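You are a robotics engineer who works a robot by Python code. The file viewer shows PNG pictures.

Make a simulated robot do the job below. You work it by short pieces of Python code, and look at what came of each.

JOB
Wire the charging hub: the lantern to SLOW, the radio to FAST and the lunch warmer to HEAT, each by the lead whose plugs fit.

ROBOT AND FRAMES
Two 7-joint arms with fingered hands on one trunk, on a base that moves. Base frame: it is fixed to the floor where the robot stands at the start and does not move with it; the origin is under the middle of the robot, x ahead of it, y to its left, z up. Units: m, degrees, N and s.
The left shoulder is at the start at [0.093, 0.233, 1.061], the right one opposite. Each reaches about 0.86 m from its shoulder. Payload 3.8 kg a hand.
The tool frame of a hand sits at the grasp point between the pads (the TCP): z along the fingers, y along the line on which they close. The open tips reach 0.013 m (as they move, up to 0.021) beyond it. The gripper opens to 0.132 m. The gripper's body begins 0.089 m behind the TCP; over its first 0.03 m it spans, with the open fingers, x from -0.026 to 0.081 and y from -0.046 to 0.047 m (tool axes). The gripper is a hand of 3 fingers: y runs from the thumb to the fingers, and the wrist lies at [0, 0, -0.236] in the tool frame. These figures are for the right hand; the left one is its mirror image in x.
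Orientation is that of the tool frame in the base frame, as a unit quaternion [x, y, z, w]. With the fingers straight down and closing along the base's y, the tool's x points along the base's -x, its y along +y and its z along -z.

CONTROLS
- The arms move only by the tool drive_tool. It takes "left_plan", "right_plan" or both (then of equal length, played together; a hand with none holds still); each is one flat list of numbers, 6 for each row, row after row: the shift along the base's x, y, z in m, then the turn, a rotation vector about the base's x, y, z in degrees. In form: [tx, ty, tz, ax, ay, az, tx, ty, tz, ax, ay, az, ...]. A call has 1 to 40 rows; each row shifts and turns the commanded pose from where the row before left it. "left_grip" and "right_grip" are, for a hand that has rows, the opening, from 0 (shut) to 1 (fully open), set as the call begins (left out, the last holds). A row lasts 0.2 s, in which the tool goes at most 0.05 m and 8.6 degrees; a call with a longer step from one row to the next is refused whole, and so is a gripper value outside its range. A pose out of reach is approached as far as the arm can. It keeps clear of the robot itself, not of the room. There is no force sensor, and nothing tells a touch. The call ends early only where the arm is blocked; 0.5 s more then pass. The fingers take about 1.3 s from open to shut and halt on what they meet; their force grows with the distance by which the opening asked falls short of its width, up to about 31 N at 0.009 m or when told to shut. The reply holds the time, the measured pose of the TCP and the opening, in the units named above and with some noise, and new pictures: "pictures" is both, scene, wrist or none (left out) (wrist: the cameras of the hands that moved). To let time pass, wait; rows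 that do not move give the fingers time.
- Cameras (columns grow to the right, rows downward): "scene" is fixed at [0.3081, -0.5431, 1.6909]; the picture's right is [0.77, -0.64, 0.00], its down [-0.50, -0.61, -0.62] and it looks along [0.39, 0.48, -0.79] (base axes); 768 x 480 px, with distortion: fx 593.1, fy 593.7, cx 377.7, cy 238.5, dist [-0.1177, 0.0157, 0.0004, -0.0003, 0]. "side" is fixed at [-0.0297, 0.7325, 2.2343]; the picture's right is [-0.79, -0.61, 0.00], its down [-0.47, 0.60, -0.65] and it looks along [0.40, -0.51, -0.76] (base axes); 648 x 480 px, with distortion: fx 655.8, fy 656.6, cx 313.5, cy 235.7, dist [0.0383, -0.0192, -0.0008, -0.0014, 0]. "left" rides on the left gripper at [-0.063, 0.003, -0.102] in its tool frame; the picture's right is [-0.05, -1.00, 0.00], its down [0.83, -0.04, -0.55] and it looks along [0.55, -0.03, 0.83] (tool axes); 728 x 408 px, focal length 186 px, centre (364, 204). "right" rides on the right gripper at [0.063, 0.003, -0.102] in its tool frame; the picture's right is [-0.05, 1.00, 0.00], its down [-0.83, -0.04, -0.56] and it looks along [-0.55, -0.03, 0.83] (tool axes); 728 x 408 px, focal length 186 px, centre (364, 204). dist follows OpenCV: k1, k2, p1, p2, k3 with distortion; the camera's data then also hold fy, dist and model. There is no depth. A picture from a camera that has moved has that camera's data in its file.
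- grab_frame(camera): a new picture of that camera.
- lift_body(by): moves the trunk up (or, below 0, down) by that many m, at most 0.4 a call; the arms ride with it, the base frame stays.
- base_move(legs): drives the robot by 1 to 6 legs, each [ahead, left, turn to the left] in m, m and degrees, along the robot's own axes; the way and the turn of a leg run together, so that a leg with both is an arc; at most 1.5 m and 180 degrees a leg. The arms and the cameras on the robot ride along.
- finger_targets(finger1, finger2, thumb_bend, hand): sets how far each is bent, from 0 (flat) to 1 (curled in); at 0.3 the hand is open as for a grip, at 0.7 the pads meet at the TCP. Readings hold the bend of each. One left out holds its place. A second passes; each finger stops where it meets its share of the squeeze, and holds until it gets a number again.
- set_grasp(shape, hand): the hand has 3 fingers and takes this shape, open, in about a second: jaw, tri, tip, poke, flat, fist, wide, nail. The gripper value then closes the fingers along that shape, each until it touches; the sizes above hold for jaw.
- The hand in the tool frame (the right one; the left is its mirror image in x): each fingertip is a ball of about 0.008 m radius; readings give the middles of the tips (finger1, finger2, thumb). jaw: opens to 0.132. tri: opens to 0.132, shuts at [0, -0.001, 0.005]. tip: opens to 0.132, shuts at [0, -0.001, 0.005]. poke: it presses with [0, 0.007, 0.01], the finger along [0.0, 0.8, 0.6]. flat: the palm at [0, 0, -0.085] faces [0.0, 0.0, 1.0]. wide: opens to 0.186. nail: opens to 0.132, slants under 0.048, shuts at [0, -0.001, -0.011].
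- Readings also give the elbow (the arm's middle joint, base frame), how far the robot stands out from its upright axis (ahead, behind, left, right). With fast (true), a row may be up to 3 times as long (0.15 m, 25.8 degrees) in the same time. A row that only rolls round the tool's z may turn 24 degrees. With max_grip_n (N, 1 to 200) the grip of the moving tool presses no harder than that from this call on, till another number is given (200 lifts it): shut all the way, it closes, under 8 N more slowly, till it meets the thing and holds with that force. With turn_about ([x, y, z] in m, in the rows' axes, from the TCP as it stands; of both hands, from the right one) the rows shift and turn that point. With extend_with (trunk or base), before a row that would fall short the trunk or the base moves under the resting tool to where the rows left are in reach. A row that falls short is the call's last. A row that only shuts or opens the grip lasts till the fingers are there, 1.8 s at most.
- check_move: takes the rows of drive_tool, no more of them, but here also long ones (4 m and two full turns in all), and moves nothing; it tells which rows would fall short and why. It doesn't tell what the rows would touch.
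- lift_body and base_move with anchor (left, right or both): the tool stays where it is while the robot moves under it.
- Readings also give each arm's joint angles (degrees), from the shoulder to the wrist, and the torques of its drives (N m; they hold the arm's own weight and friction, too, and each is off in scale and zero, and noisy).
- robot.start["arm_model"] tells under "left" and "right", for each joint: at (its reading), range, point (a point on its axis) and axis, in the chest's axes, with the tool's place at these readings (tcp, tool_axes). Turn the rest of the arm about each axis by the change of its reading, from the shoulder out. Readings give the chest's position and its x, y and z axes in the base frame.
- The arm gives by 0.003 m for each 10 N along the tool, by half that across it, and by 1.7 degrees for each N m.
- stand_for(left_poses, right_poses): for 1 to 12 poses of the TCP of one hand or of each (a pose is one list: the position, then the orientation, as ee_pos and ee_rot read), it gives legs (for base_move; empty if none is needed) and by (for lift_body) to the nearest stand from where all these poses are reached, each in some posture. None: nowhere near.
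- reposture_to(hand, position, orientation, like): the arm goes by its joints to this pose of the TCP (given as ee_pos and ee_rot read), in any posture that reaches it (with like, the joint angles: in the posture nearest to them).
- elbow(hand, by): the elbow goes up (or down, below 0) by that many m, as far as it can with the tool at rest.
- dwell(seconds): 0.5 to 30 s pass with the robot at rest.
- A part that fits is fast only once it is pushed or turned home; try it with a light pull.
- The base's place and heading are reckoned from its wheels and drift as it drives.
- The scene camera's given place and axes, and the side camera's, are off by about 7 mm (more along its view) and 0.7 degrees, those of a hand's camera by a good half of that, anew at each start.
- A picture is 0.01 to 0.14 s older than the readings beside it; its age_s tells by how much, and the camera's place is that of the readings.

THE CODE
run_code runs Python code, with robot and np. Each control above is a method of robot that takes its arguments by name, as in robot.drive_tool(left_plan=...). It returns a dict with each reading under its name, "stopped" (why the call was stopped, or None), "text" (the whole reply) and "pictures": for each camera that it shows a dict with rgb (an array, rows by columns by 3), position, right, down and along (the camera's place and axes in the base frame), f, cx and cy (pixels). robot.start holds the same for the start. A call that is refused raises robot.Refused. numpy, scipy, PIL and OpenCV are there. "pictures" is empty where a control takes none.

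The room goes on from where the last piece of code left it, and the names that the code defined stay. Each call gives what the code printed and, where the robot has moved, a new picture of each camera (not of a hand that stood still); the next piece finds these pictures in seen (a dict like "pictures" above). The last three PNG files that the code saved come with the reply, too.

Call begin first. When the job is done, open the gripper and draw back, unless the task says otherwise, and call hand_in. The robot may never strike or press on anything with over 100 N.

Request:
begin()

```text
The code runs in /workdir/runs/start0.
time: 0.0
left_ee_pos: [0.5181, 0.1176, 1.0842]
left_ee_rot: [0.0, 1.0, 0.0, 0.0]
left_opening: 0.132
left_shape: jaw
left_bend: [0.3, 0.3, 0.3]
left_fingertips: [[-0.012, 0.0736, 0.0048], [0.0119, 0.075, 0.005], [0.0001, -0.0748, 0.0046]]
left_joint angles: [134.8, 54.5, -63.0, 80.7, -71.6, 115.2, -27.1]
left_joint torques: [15.34, 2.79, 6.9, -2.44, 0.23, 0.01, 0.01]
left_elbow: [0.3704, 0.3382, 1.1859]
right_ee_pos: [0.4432, -0.247, 1.0826]
right_ee_rot: [0.001, 1.0, 0.0, 0.0]
right_opening: 0.1322
right_shape: jaw
right_bend: [0.3, 0.3, 0.3]
right_fingertips: [[0.0118, 0.0745, 0.005], [-0.0122, 0.073, 0.0046], [0.0002, -0.0747, 0.0042]]
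right_joint angles: [133.1, 81.0, -62.4, 102.2, 118.1, -115.2, -30.1]
right_joint torques: [9.21, 0.86, 3.89, -1.85, -0.11, -0.09, 0.16]
right_elbow: [0.2886, -0.4594, 1.1797]
trunk travel left (down, up): [-0.35, 0.132]
robot x, y, heading: [-0.0019, 0.0032, -0.1]
stands out: [0.605, 0.28, 0.414, 0.532]
chest position: [0.0476, 0.0004, 1.0483]
chest axes: [[0.874, 0.0, -0.4859], [0.0, 1.0, 0.0], [0.4859, 0.0, 0.874]]
at 0 s; pictures: scene, right, left, side
```

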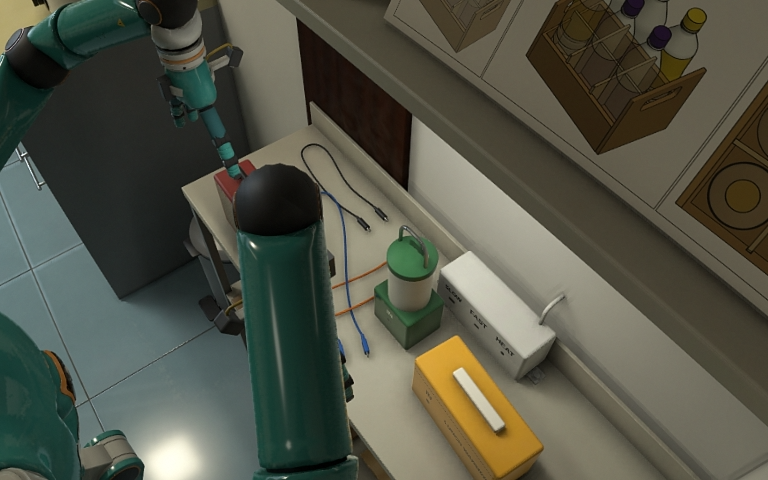

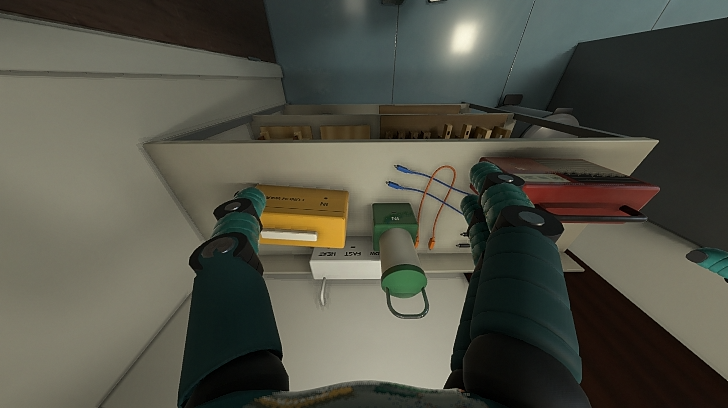

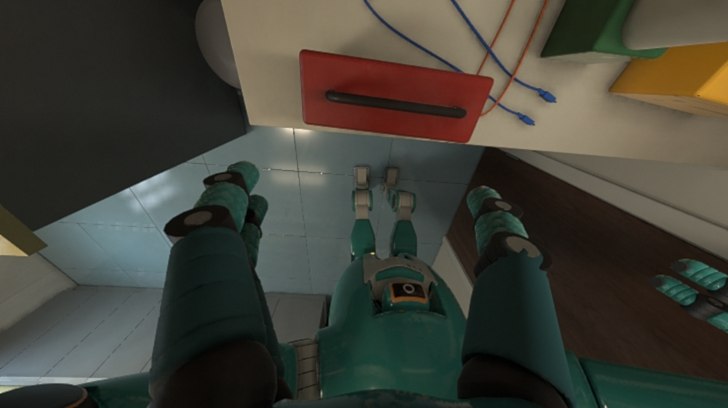

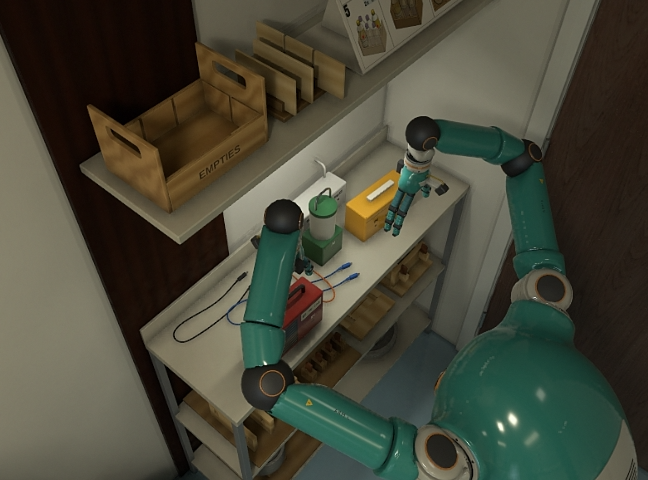

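```python
import cv2, json
from PIL import Image
print(robot.start.keys())
for k,v in robot.start['pictures'].items():
    print(k, {a:(b if a!='rgb' else b.shape) for a,b in v.items()})
print(robot.start['arm_model'])
def save(p,name,crop=None,scale=2):
    im=p['rgb'] if isinstance(p,dict) else p
    if crop: im=im[crop[1]:crop[3],crop[0]:crop[2]]
    im=cv2.resize(im,None,fx=scale,fy=scale,interpolation=cv2.INTER_CUBIC)
    Image.fromarray(im).save(name)
P=robot.start['pictures']
save(P['scene'],'a.png',(170,110,600,480),3)
save(P['right'],'b.png',(200,130,680,330),3)
save(P['side'],'c.png',(130,130,480,420),3.5)
```

```text
dict_keys(['stopped', 'text', 'time', 'left_ee_pos', 'left_ee_rot', 'left_opening', 'left_shape', 'left_bend', 'left_fingertips', 'left_joint angles', 'left_joint torques', 'left_elbow', 'right_ee_pos', 'right_ee_rot', 'right_opening', 'right_shape', 'right_bend', 'right_fingertips', 'right_joint angles', 'right_joint torques', 'right_elbow', 'trunk travel left (down, up)', 'robot x, y, heading', 'stands out', 'chest position', 'chest axes', 'pictures', 'arm_model'])
scene {'position': array([ 0.3081, -0.5431,  1.6909]), 'right': array([ 0.7722, -0.6353,  0.    ]), 'down': array([-0.5   , -0.6078, -0.6169]), 'along': array([ 0.392 ,  0.4764, -0.787 ]), 'f': 593.1, 'cx': 377.7, 'cy': 238.5, 'fy': 593.7, 'dist': array([-0.1177,  0.0157,  0.0004, -0.0003,  0.    ]), 'model': 'radial', 'age_s': 0.026, 'rgb': (480, 768, 3)}
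right {'position': array([ 0.3805, -0.2443,  1.1857]), 'right': array([5.280e-02, 9.986e-01, 5.000e-04]), 'down': array([ 0.8307, -0.0442,  0.555 ]), 'along': array([ 0.5542, -0.0289, -0.8319]), 'f': 186.0, 'cx': 364.0, 'cy': 204.0, 'age_s': 0.036, 'rgb': (408, 728, 3)}
left {'position': array([0.5815, 0.1197, 1.1845]), 'right': array([ 5.210e-02, -9.986e-01,  4.000e-04]), 'down': array([-0.8308, -0.0432,  0.5549]), 'along': array([-0.5541, -0.0293, -0.8319]), 'f': 186.0, 'cx': 364.0, 'cy': 204.0, 'age_s': 0.037, 'rgb': (408, 728, 3)}
side {'position': array([-0.0297,  0.7325,  2.2343]), 'right': array([-0.7905, -0.6125,  0.    ]), 'down': array([-0.4656,  0.6009, -0.6497]), 'along': array([ 0.3979, -0.5136, -0.7602]), 'f': 655.8, 'cx': 313.5, 'cy': 235.7, 'fy': 656.6, 'dist': array([ 0.0383, -0.0192, -0.0008, -0.0014,  0.    ]), 'model': 'radial', 'age_s': 0.046, 'rgb': (480, 648, 3)}
{'left': {'at': [134.83, 54.53, -62.98, 80.67, -71.63, 115.16, -27.1], 'range': [[-66.0, 170.0], [-23.0, 147.0], [-147.0, 147.0], [2.0, 144.0], [-164.0, 164.0], [-115.0, 115.0], [-172.0, 172.0]], 'point': [[0.02, 0.1739, 0.0], [0.0345, 0.2326, 0.0332], [0.089, 0.2727, 0.1023], [0.2181, 0.3399, 0.2773], [0.2489, 0.2795, 0.3505], [0.28, 0.1165, 0.4662], [0.3067, 0.1164, 0.4182]], 'axis': [[0.0, -0.9553, -0.2955], [-0.705, -0.2096, 0.6776], [-0.5639, -0.4138, -0.7147], [0.8234, -0.2157, -0.5248], [-0.1536, 0.8056, -0.5722], [0.7779, 0.4557, 0.4327], [-0.4862, 0.0002, 0.8739]], 'slides': [False, False, False, False, False, False, False], 'tcp': [0.3949, 0.1164, 0.2597], 'tool_axes': [[-0.8739, -0.0002, -0.4862], [-0.0001, 1.0, -0.0003], [0.4862, -0.0002, -0.8739]]}, 'right': {'at': [133.05, 80.98, -62.41, 102.16, 118.11, -115.17, -30.09], 'range': [[-66.0, 170.0], [-23.0, 147.0], [-147.0, 147.0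], [2.0, 144.0], [-164.0, 164.0], [-115.0, 115.0], [-172.0, 172.0]], 'point': [[0.02, -0.1739, 0.0], [0.0349, -0.2328, 0.0328], [0.0661, -0.3071, 0.0863], [0.1468, -0.4616, 0.2326], [0.1759, -0.4054, 0.3096], [0.2146, -0.2472, 0.4297], [0.2413, -0.2472, 0.3817]], 'axis': [[0.0, -0.9553, 0.2955], [0.6827, -0.2159, -0.6981], [0.3227, -0.7681, 0.5531], [-0.9087, -0.0879, 0.4081], [0.1909, 0.7819, 0.5934], [0.7556, -0.5029, 0.4196], [0.4859, 0.0009, -0.874]], 'slides': [False, False, False, False, False, False, False], 'tcp': [0.3294, -0.247, 0.2232], 'tool_axes': [[-0.874, 0.0018, -0.4859], [0.0011, 1.0, 0.0016], [0.4859, 0.0009, -0.874]]}}
at 0 s; pictures: a.png, b.png, c.png
```

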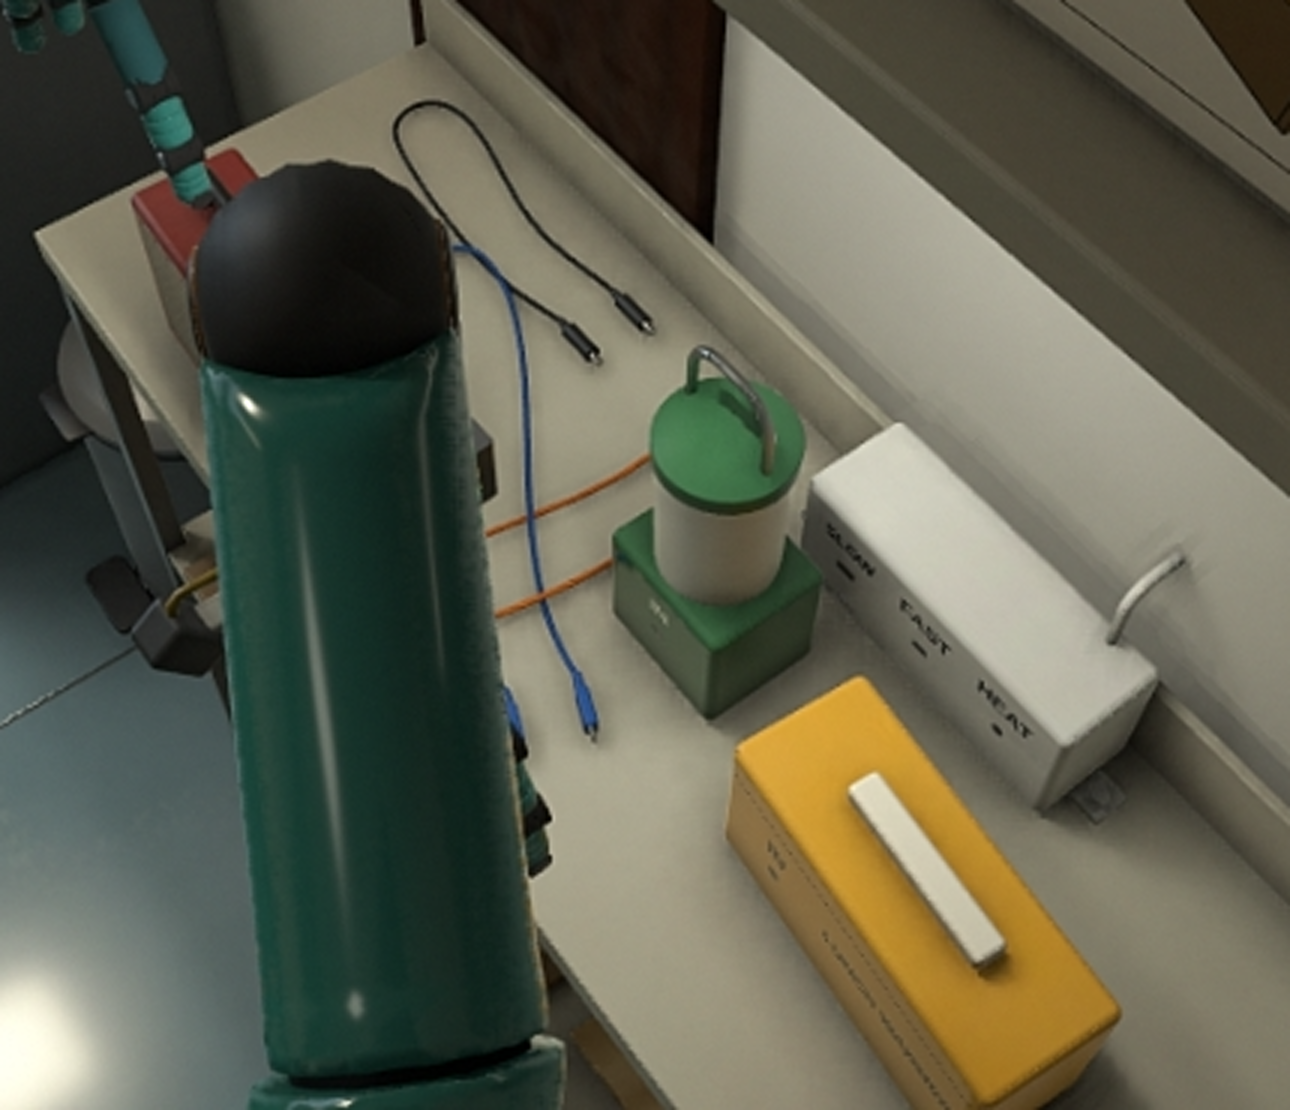

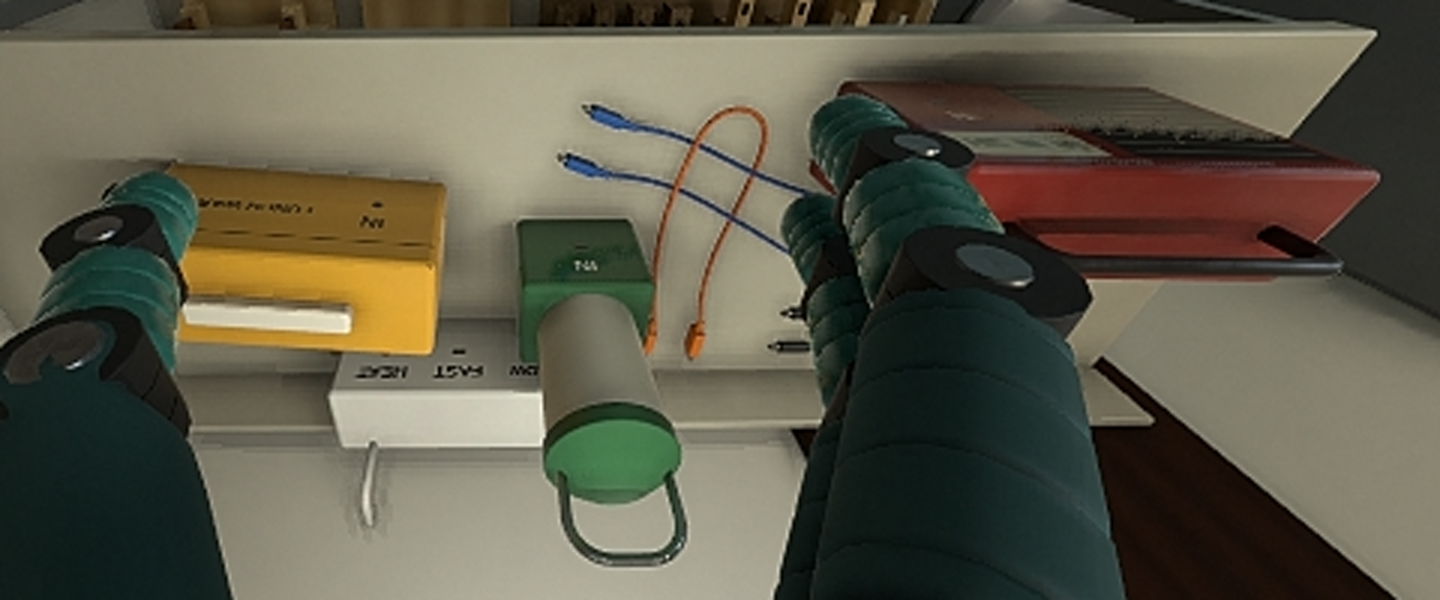

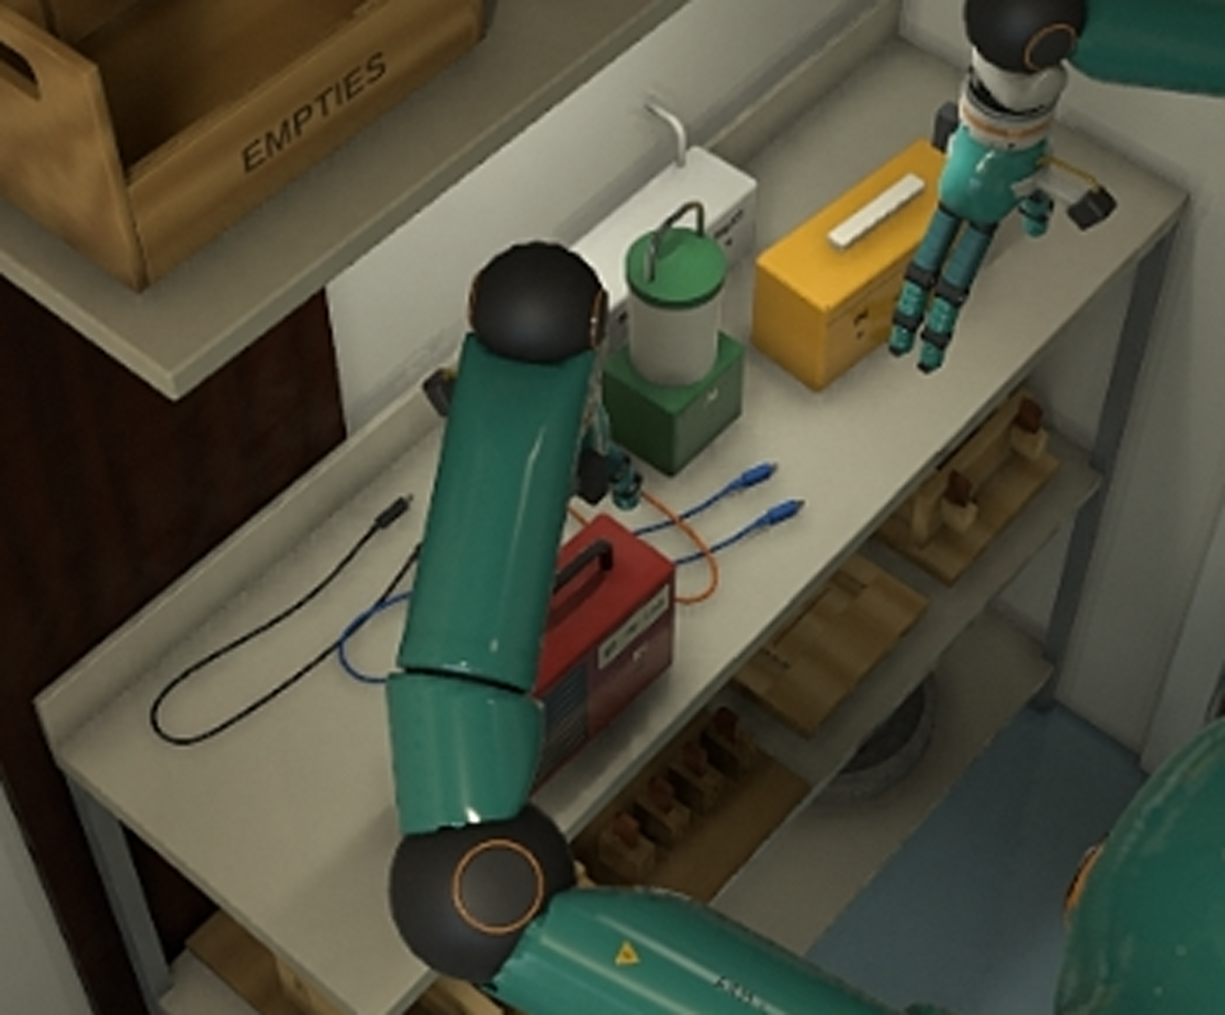

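```python
from scipy.spatial.transform import Rotation as R
np.set_printoptions(precision=4,suppress=True)
def Kof(p): return np.array([[p['f'],0,p['cx']],[0,p.get('fy',p['f']),p['cy']],[0,0,1.]])
def Rof(p):
    M=np.array([p['right'],p['down'],p['along']]).T
    u,s,vt=np.linalg.svd(M); return u@vt
def ray(p,uv):
    d=p.get('dist',None)
    x=cv2.undistortPoints(np.array([[uv]],float),Kof(p),np.array(d,float) if d is not None else None)[0,0]
    v=Rof(p)@np.array([x[0],x[1],1]); return np.array(p['position'],float),v/np.linalg.norm(v)
def proj(p,X):
    X=np.atleast_2d(np.array(X,float)); c=(X-np.array(p['position']))@Rof(p)
    d=p.get('dist',None)
    return cv2.projectPoints(c,np.zeros(3),np.zeros(3),Kof(p),np.array(d,float) if d is not None else None)[0][:,0]
def onplane(p,uv,val,ax=2):
    o,v=ray(p,uv); return o+v*(val-o[ax])/v[ax]
def tri(*obs):
    A=np.zeros((3,3));b=np.zeros(3)
    for p,uv in obs:
        o,v=ray(p,uv);M=np.eye(3)-np.outer(v,v);A+=M;b+=M@o
    X=np.linalg.solve(A,b)
    return X,[np.round(proj(p,X)[0]-np.array(uv),1).tolist() for p,uv in obs]
S=lambda u,v:(P['scene'],(170+u/3,110+v/3))
Rr=lambda u,v:(P['right'],(200+u/3,130+v/3))
D=lambda u,v:(P['side'],(130+u/3.5,130+v/3.5))
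print('table near-left corner',tri(S(35,235),Rr(1377,31)))
print('table near-right corner',tri((P['right'],(143,144)),D(1187,197)))
print('blue plug1',tri(S(590,725),Rr(570,160),D(768,470)))
print('black plug far',tri(S(645,322),Rr(785,346),D(403,502)))
print('lantern base near-right bottom',tri(S(708,716),Rr(518,221)))
print('lantern base near-right top',tri(S(712,650),D(742,345)))
print('lantern base near-left top',tri(S(613,535),D(672,405),Rr(651,282)))
print('lantern base near-left bottom',tri(S(613,597),D(672,473),Rr(634,219)))
print('warmer near-left top',tri(S(737,748),D(822,310),Rr(435,265)))
print('warmer near-left bot',tri(S(727,835),D(820,388),Rr(445,184)))
print('warmer far-left top',tri(S(862,677),D(757,258),Rr(432,352)))
print('hub near-right top',tri(S(1062,748),D(757,183),Rr(330,392)))
print('hub far-right top',tri(S(1158,672),D(697,147),Rr(343,447)))
print('FAST',tri(S(919,650),Rr(459,352)))
print('warmer IN',tri(S(772,873),Rr(377,204),D(863,337)))
print('lantern IN',tri(S(655,630),Rr(581,247)))
print('lantern handle top',tri(S(735,365),D(680,215),Rr(625,560)))
print('radio near-right top',tri(D(672,562),(P['left'],(469,143))))
print('shelf corner',onplane(P['side'],(180,238),1.4))
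```

```text
table near-left corner (array([0.5228, 0.3738, 0.7835]), [[-1.3, 0.5], [-1.4, 1.4]])
table near-right corner (array([ 0.4538, -0.6485,  0.842 ]), [[1.0, -1.6], [-0.3, -1.1]])
blue plug1 (array([ 0.5689, -0.1949,  0.8325]), [[-1.4, 4.3], [1.7, 1.1], [-1.0, -1.0]])
black plug far (array([0.7715, 0.0027, 0.8309]), [[-1.4, 3.8], [0.8, 1.8], [-1.1, -0.3]])
lantern base near-right bottom (array([ 0.6206, -0.2328,  0.8358]), [[-0.7, 4.3], [1.9, 2.4]])
lantern base near-right top (array([ 0.6214, -0.2293,  0.9103]), [[-1.2, 1.4], [-0.8, -0.7]])
lantern base near-left top (array([ 0.6255, -0.1489,  0.9075]), [[-0.1, 4.5], [-0.2, 0.4], [2.2, 2.9]])
lantern base near-left bottom (array([ 0.6247, -0.1445,  0.8346]), [[-1.9, 6.1], [-1.2, -0.7], [1.9, 2.6]])
warmer near-left top (array([ 0.5868, -0.2858,  0.9248]), [[-1.4, 4.3], [-0.7, -0.8], [1.8, 1.6]])
warmer near-left bot (array([ 0.5839, -0.2872,  0.8326]), [[-1.9, 3.7], [-0.9, -0.8], [0.9, 1.2]])
warmer far-left top (array([ 0.6573, -0.2967,  0.9275]), [[-1.6, 4.1], [-0.9, -0.7], [1.0, 1.4]])
hub near-right top (array([ 0.7156, -0.3811,  0.9081]), [[-0.9, 3.4], [-0.3, -0.7], [1.4, 1.0]])
hub far-right top (array([ 0.7813, -0.3845,  0.9095]), [[-1.7, 4.1], [-0.8, -1.2], [1.1, 0.8]])
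FAST (array([ 0.7219, -0.2858,  0.8685]), [[0.0, 3.1], [1.4, 1.4]])
warmer IN (array([ 0.5745, -0.3277,  0.8687]), [[-2.3, 4.8], [1.9, 0.5], [-1.3, -1.8]])
lantern IN (array([ 0.6213, -0.1893,  0.8693]), [[0.1, 3.9], [2.1, 2.0]])
lantern handle top (array([ 0.6589, -0.193 ,  1.0608]), [[-1.4, 7.2], [-1.8, -1.5], [3.4, 3.1]])
radio near-right top (array([ 0.5223, -0.0148,  0.9458]), [[0.3, -0.5], [-1.3, -0.2]])
shelf corner [0.5796 0.309  1.4   ]
at 0 s; pictures: none, as the robot has not moved
```

```python
save(P['scene'],'a.png',None,2)
save(P['side'],'b.png',None,2)
for z in [1.3,1.35,1.4,1.45,1.5]:
    print(z,onplane(P['side'],(180,238),z),onplane(P['side'],(400,78),z),onplane(P['scene'],(400,90),z),onplane(P['scene'],(700,335),z))
```

```text
1.3 [0.6526 0.2582 1.3   ] [ 0.5967 -0.4081  1.3   ] [ 0.6469 -0.1683  1.3   ] [ 0.6346 -0.5369  1.3   ]
1.35 [0.6161 0.2836 1.35  ] [ 0.5632 -0.347   1.35  ] [ 0.6036 -0.2162  1.35  ] [ 0.5928 -0.5377  1.35  ]
1.4 [0.5796 0.309  1.4   ] [ 0.5296 -0.286   1.4   ] [ 0.5602 -0.2641  1.4   ] [ 0.551  -0.5385  1.4   ]
1.45 [0.543  0.3343 1.45  ] [ 0.4961 -0.225   1.45  ] [ 0.5169 -0.3121  1.45  ] [ 0.5093 -0.5393  1.45  ]
1.5 [0.5065 0.3597 1.5   ] [ 0.4626 -0.1639  1.5   ] [ 0.4736 -0.36    1.5   ] [ 0.4675 -0.5401  1.5   ]
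at 0 s; pictures: a.png, b.png
```

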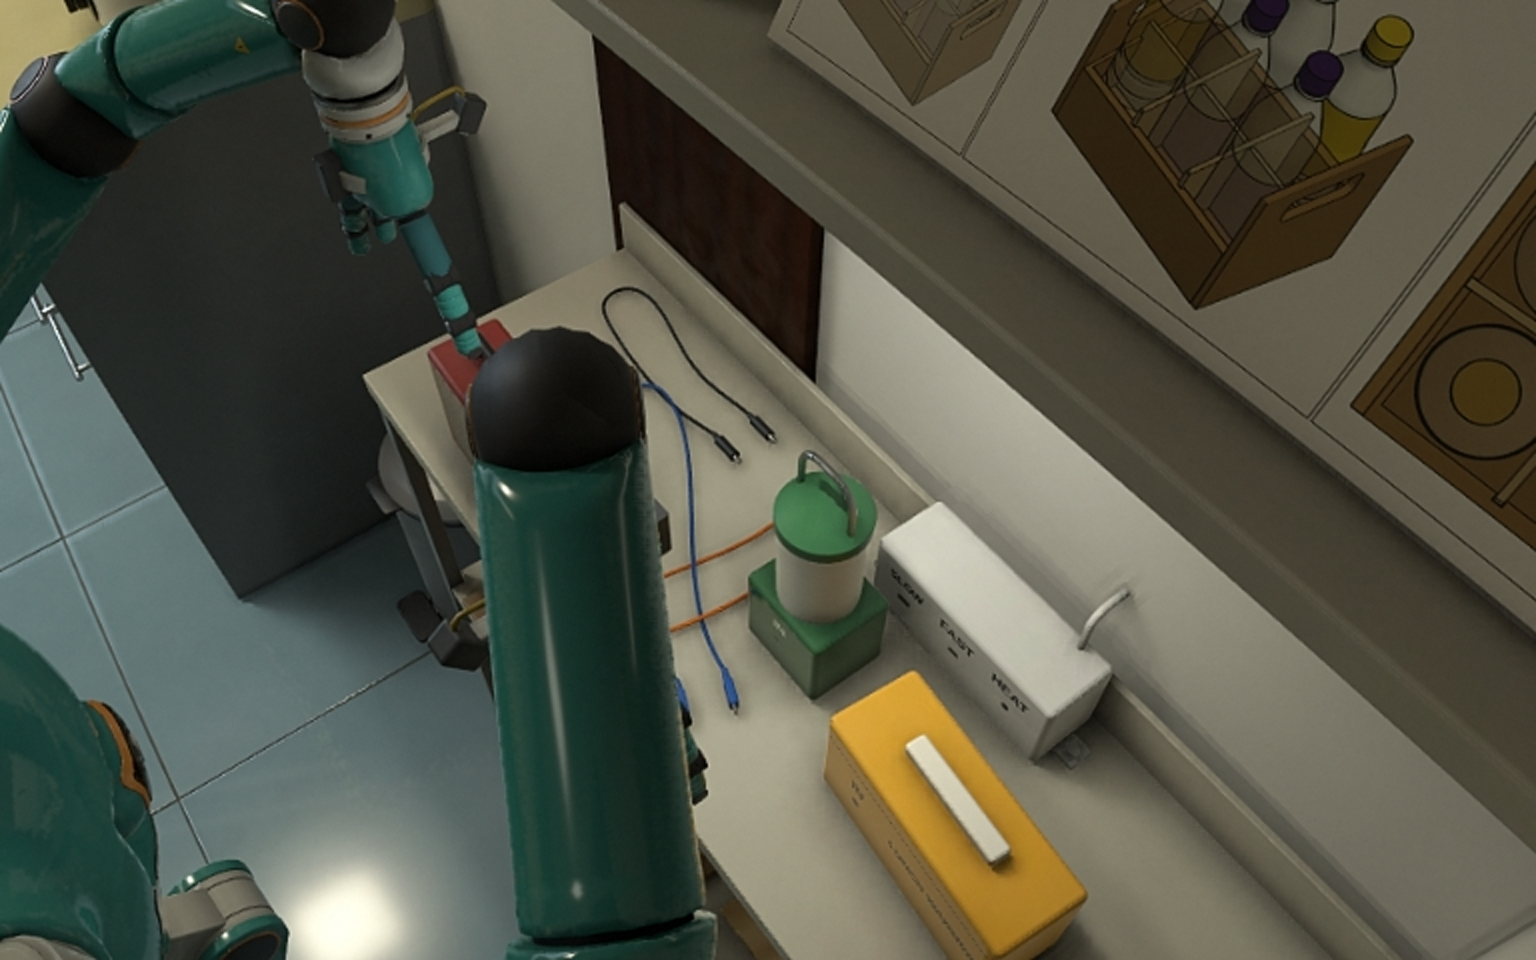

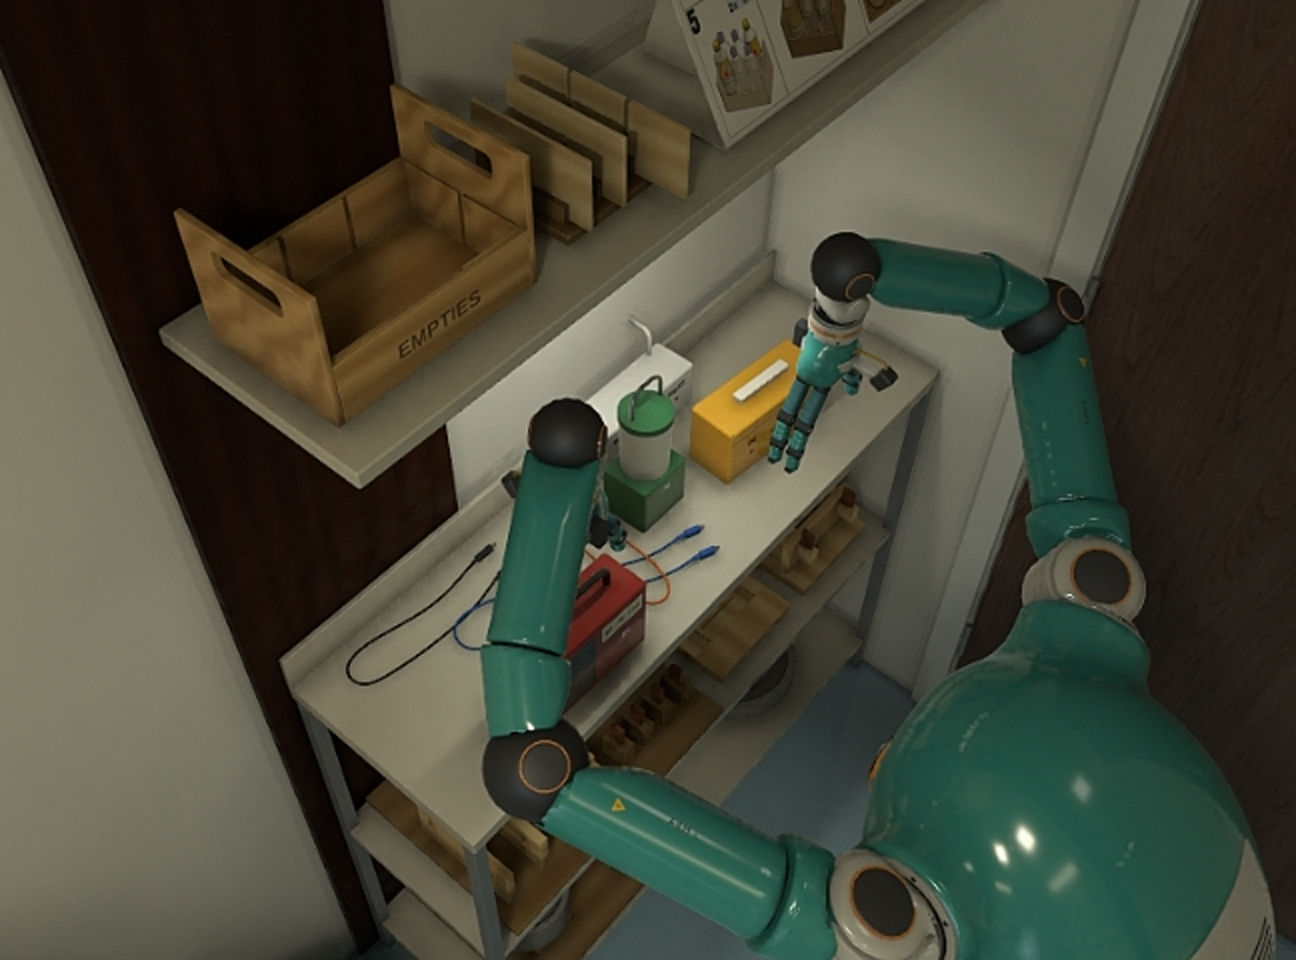

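```python
ST={'last':robot.start}
def upd(r):
    ST['last']=r
    if r.get('stopped'): print('STOPPED:',r['stopped'])
    return r
def pose(h,r=None):
    r=r or ST['last']; return np.array(r[h+'_ee_pos'],float),R.from_quat(r[h+'_ee_rot'])
def info(h=None):
    r=ST['last']
    for k in ([h] if h else ['left','right']):
        p,q=pose(k)
        print(k,'pos',p,'z',q.apply([0,0,1]),'y',q.apply([0,1,0]),'open',r[k+'_opening'],'bend',r[k+'_bend'],'\n   j',r[k+'_joint angles'],'elb',r[k+'_elbow'],'t',r['time'])
def rows_to(p0,q0,p1,q1,step=0.03,astep=7,n=None):
    d=np.array(p1)-p0; rv=(q1*q0.inv()).as_rotvec(degrees=True)
    n=n or max(1,int(np.ceil(max(np.linalg.norm(d)/step,np.linalg.norm(rv)/astep))))
    return [list(d/n)+list(rv/n)]*n
def drive(h,rows,grip=None,**kw):
    r=None
    for i in range(0,len(rows),40):
        a={h+'_plan':[float(x) for row in rows[i:i+40] for x in row]}
        if grip is not None: a[h+'_grip']=float(grip)
        r=upd(robot.drive_tool(**a,**kw))
        if r.get('stopped'): break
    return r
def goto(h,p=None,q=None,step=0.03,astep=7,grip=None,**kw):
    p0,q0=pose(h)
    p=p0 if p is None else np.array(p,float); q=q0 if q is None else q
    r=drive(h,rows_to(p0,q0,p,q,step,astep),grip,**kw)
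    p2,q2=pose(h); e=np.linalg.norm(p2-p); ea=np.degrees((q2*q.inv()).magnitude())
    if e>0.003 or ea>1.5: print('goto err',h,p2-p,ea)
    return r
def rel(h,d,step=0.03,grip=None,**kw):
    d=np.array(d,float); n=max(1,int(np.ceil(np.linalg.norm(d)/step)))
    return drive(h,[list(d/n)+[0,0,0]]*n,grip,**kw)
def check(h,*pq):
    p0,q0=pose(h); rows=[]
    for p,q in pq:
        rows+=rows_to(p0,q0,p,q,n=1); p0,q0=np.array(p,float),q
    r=robot.check_move(**{h+'_plan':[float(x) for row in rows for x in row]})
    print(r['text']); return r
def ori(h,yaw=0,tilt=0,roll=0):
    # camera behind the hand, looking along heading yaw; tilt leans the fingers forward; roll about heading
    base=R.from_quat([0,1,0,0]) if h=='right' else R.from_quat([1,0,0,0])
    return R.from_euler('z',yaw,degrees=True)*R.from_euler('x',roll,degrees=True)*R.from_euler('y',-tilt,degrees=True)*base
def grab(c):
    r=robot.grab_frame(camera=c); return r['pictures'][c]
for s in ['tri','tip','nail']:
    r=upd(robot.set_grasp(shape=s,hand='right'))
    print(s,r['right_fingertips'],r['right_bend'],r['right_opening'])
    ims=[]
    for g in [0.3,0.15,0.1,0]:
        r=drive('right',[[0]*6],g,pictures='wrist')
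        print('  ',g,r['right_fingertips'],r['right_bend'],r['right_opening'])
        ims.append(r['pictures']['right']['rgb'][:, 164:564])
    save(np.hstack(ims),s+'.png',None,1)
print(r['text'])
```

```text
tri [[0.0118, 0.0745, 0.005], [-0.0122, 0.073, 0.0046], [0.0002, -0.0747, 0.0042]] [0.3, 0.3, 0.3] 0.1322
   0.3 [[0.0116, 0.0251, 0.0043], [-0.0122, 0.0246, 0.004], [0.0003, -0.0269, 0.003]] [0.6, 0.6, 0.58] 0.0379
   0.15 [[0.0122, 0.0164, 0.0053], [-0.0119, 0.0165, 0.0053], [-0.0004, -0.0162, 0.0027]] [0.65, 0.65, 0.64] 0.0192
   0.1 [[0.0124, 0.0134, 0.005], [-0.0122, 0.0121, 0.0056], [-0.0002, -0.0141, 0.0024]] [0.67, 0.67, 0.66] 0.0127
   0 [[0.0124, 0.0013, 0.003], [-0.0124, 0.0017, 0.003], [0.0006, -0.0017, 0.0014]] [0.73, 0.73, 0.73] 0.0
tip [[0.0122, 0.0674, 0.0079], [-0.0118, 0.0671, 0.0082], [0.0005, -0.0706, 0.0055]] [0.34, 0.34, 0.31] 0.1315
   0.3 [[0.0116, 0.0251, 0.005], [-0.0123, 0.0252, 0.004], [-0.0006, -0.027, 0.0029]] [0.6, 0.6, 0.58] 0.0379
   0.15 [[0.0116, 0.0181, 0.0051], [-0.0112, 0.0184, 0.0054], [-0.0009, -0.0183, 0.0035]] [0.64, 0.64, 0.64] 0.019
   0.1 [[0.0127, 0.0138, 0.0057], [-0.0124, 0.0141, 0.0044], [0.0003, -0.015, 0.0042]] [0.66, 0.66, 0.66] 0.0136
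   0 [[0.0119, 0.0057, 0.0037], [-0.0126, 0.0051, 0.0041], [-0.0003, -0.0037, 0.0032]] [0.71, 0.71, 0.7] 0.0
nail [[0.0123, 0.0671, 0.0082], [-0.0118, 0.0671, 0.0073], [-0.0001, -0.0704, 0.0054]] [0.34, 0.34, 0.33] 0.1224
   0.3 [[0.0116, 0.027, -0.0111], [-0.0125, 0.0264, -0.0111], [0.0003, -0.0312, -0.0127]] [0.63, 0.63, 0.43] 0.0388
   0.15 [[0.012, 0.017, -0.01], [-0.0123, 0.0171, -0.0112], [-0.0002, -0.0192, -0.0123]] [0.7, 0.7, 0.53] 0.0193
   0.1 [[0.0118, 0.0128, -0.0112], [-0.0127, 0.013, -0.0111], [-0.0004, -0.0143, -0.013]] [0.72, 0.72, 0.56] 0.0117
   0 [[0.0116, 0.0035, -0.0117], [-0.0127, 0.0026, -0.0122], [-0.0001, -0.0043, -0.0142]] [0.77, 0.77, 0.89] 0.0001
time: 20.2
left_ee_pos: [0.5181, 0.1176, 1.0842]
left_ee_rot: [0.0, 1.0, 0.0, 0.0]
left_opening: 0.132
left_shape: jaw
left_bend: [0.3, 0.3, 0.3]
left_fingertips: [[-0.012, 0.0736, 0.0048], [0.0119, 0.075, 0.005], [0.0001, -0.0748, 0.0046]]
left_joint angles: [134.8, 54.5, -63.0, 80.7, -71.6, 115.2, -27.1]
left_joint torques: [15.26, 2.94, 7.09, -2.59, 0.21, -0.04, 0.01]
left_elbow: [0.3704, 0.3382, 1.1859]
right_ee_pos: [0.4432, -0.247, 1.0826]
right_ee_rot: [0.001, 1.0, 0.0, 0.0]
right_opening: 0.0001
right_shape: nail
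right_bend: [0.77, 0.77, 0.89]
right_fingertips: [[0.0116, 0.0035, -0.0117], [-0.0127, 0.0026, -0.0122], [-0.0001, -0.0043, -0.0142]]
right_joint angles: [133.1, 81.0, -62.4, 102.2, 118.1, -115.2, -30.1]
right_joint torques: [9.11, 0.65, 4.07, -1.83, -0.15, -0.1, 0.11]
right_elbow: [0.2886, -0.4594, 1.1797]
right joints allow a turn about the tool's z of: [210.0, -140.0]
trunk travel left (down, up): [-0.35, 0.132]
robot x, y, heading: [-0.0019, 0.0032, -0.1]
stands out: [0.605, 0.28, 0.414, 0.532]
chest position: [0.0476, 0.0004, 1.0483]
chest axes: [[0.874, 0.0, -0.4859], [0.0, 1.0, 0.0], [0.4859, 0.0, 0.874]]
at 20 s; pictures: scene, right, side, tri.png, tip.png, nail.png
```

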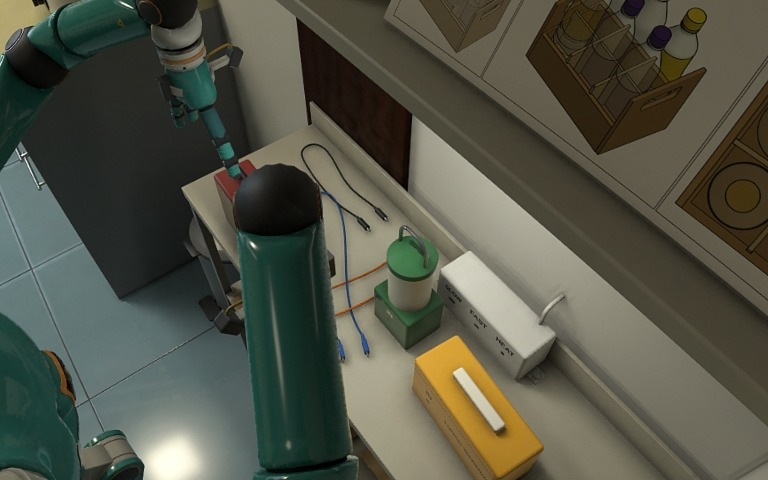

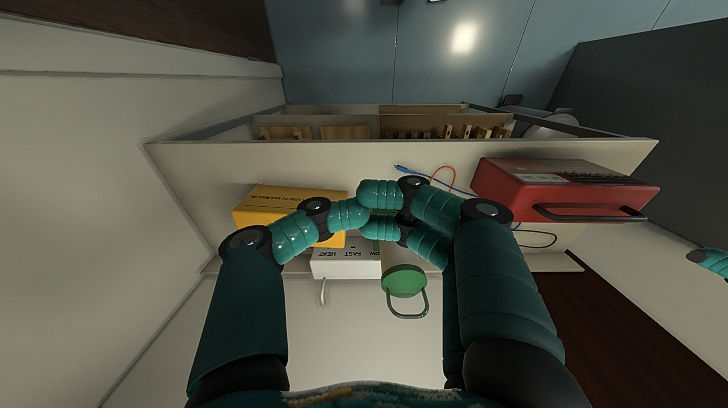

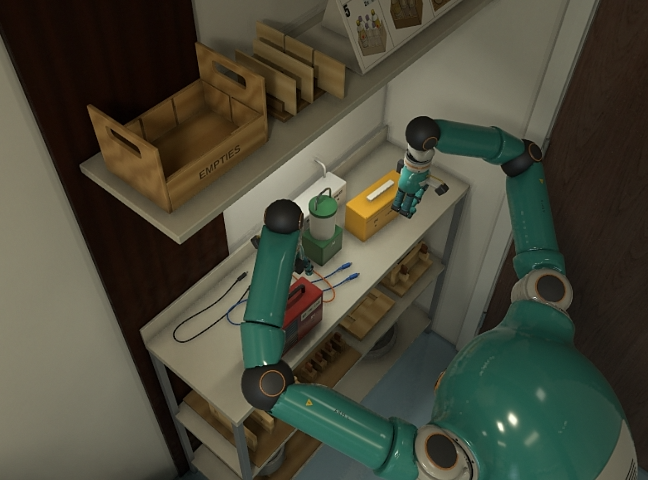

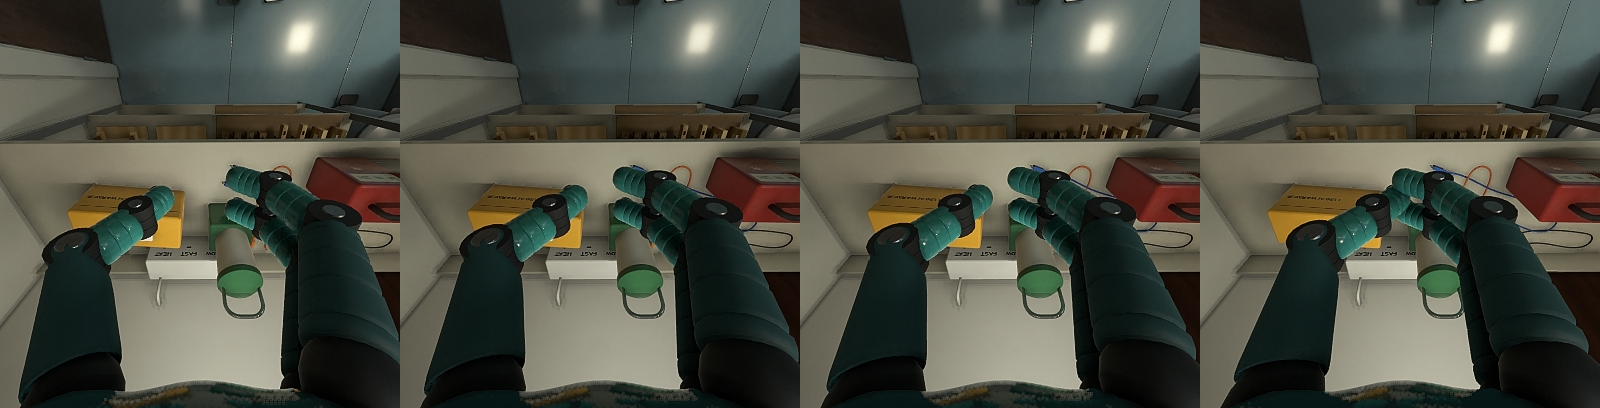

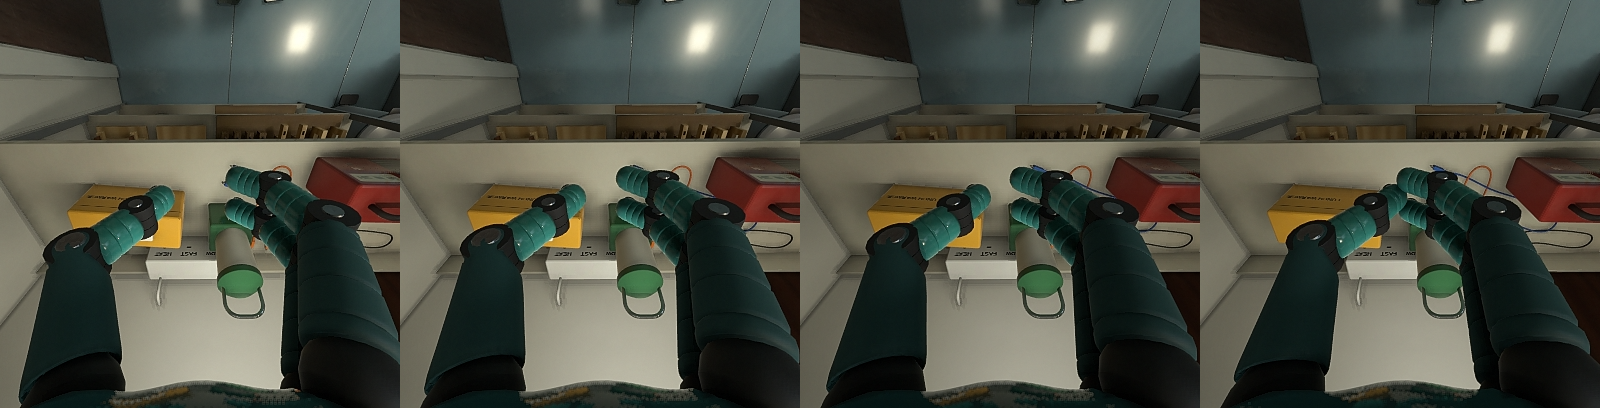

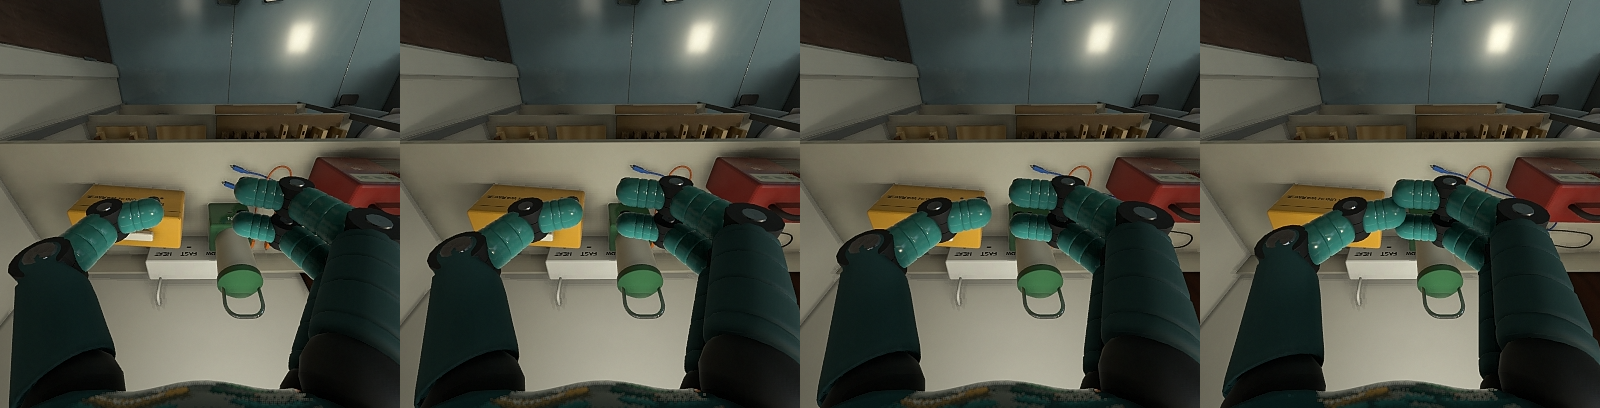

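```python
upd(robot.set_grasp(shape='jaw',hand='right'))
check('right',([0.5,-0.21,0.95],ori('right',0,15)),([0.54,-0.2,0.87],ori('right',0,15)))
goto('right',[0.5,-0.21,0.95],ori('right',0,15),grip=0.8)
V={}
V['r1']=grab('right')
goto('right',[0.545,-0.2,0.875],ori('right',0,15))
V['r2']=grab('right')
info('right')
def up(p,name,crop=None,scale=2):
    im=p['rgb']
    if crop: im=im[crop[1]:crop[3],crop[0]:crop[2]]
    im=cv2.resize(im,None,fx=scale,fy=scale,interpolation=cv2.INTER_CUBIC)
    Image.fromarray(im[::-1,::-1]).save(name)
save(V['r1'],'a.png',(200,80,560,330),4)
save(V['r2'],'b.png',(200,80,560,330),4)
```

```text
every row is in reach
right fingertips at the last pose, as now bent (base frame): [[0.53, -0.132, 0.862], [0.553, -0.132, 0.868], [0.541, -0.272, 0.867]]
goto err right [0.0007 0.0019 0.0029] 0.2389669996171347
right pos [ 0.5457 -0.1981  0.8779] z [ 0.2577  0.0005 -0.9662] y [-0.004   1.     -0.0005] open 0.1043 bend [0.38, 0.38, 0.39] 
   j [114.2, 74.4, -74.1, 112.3, 86.0, -82.4, -25.2] elb [0.3259, -0.4524, 1.1075] t 23.7
at 24 s; pictures: scene, right, side, a.png, b.png
```

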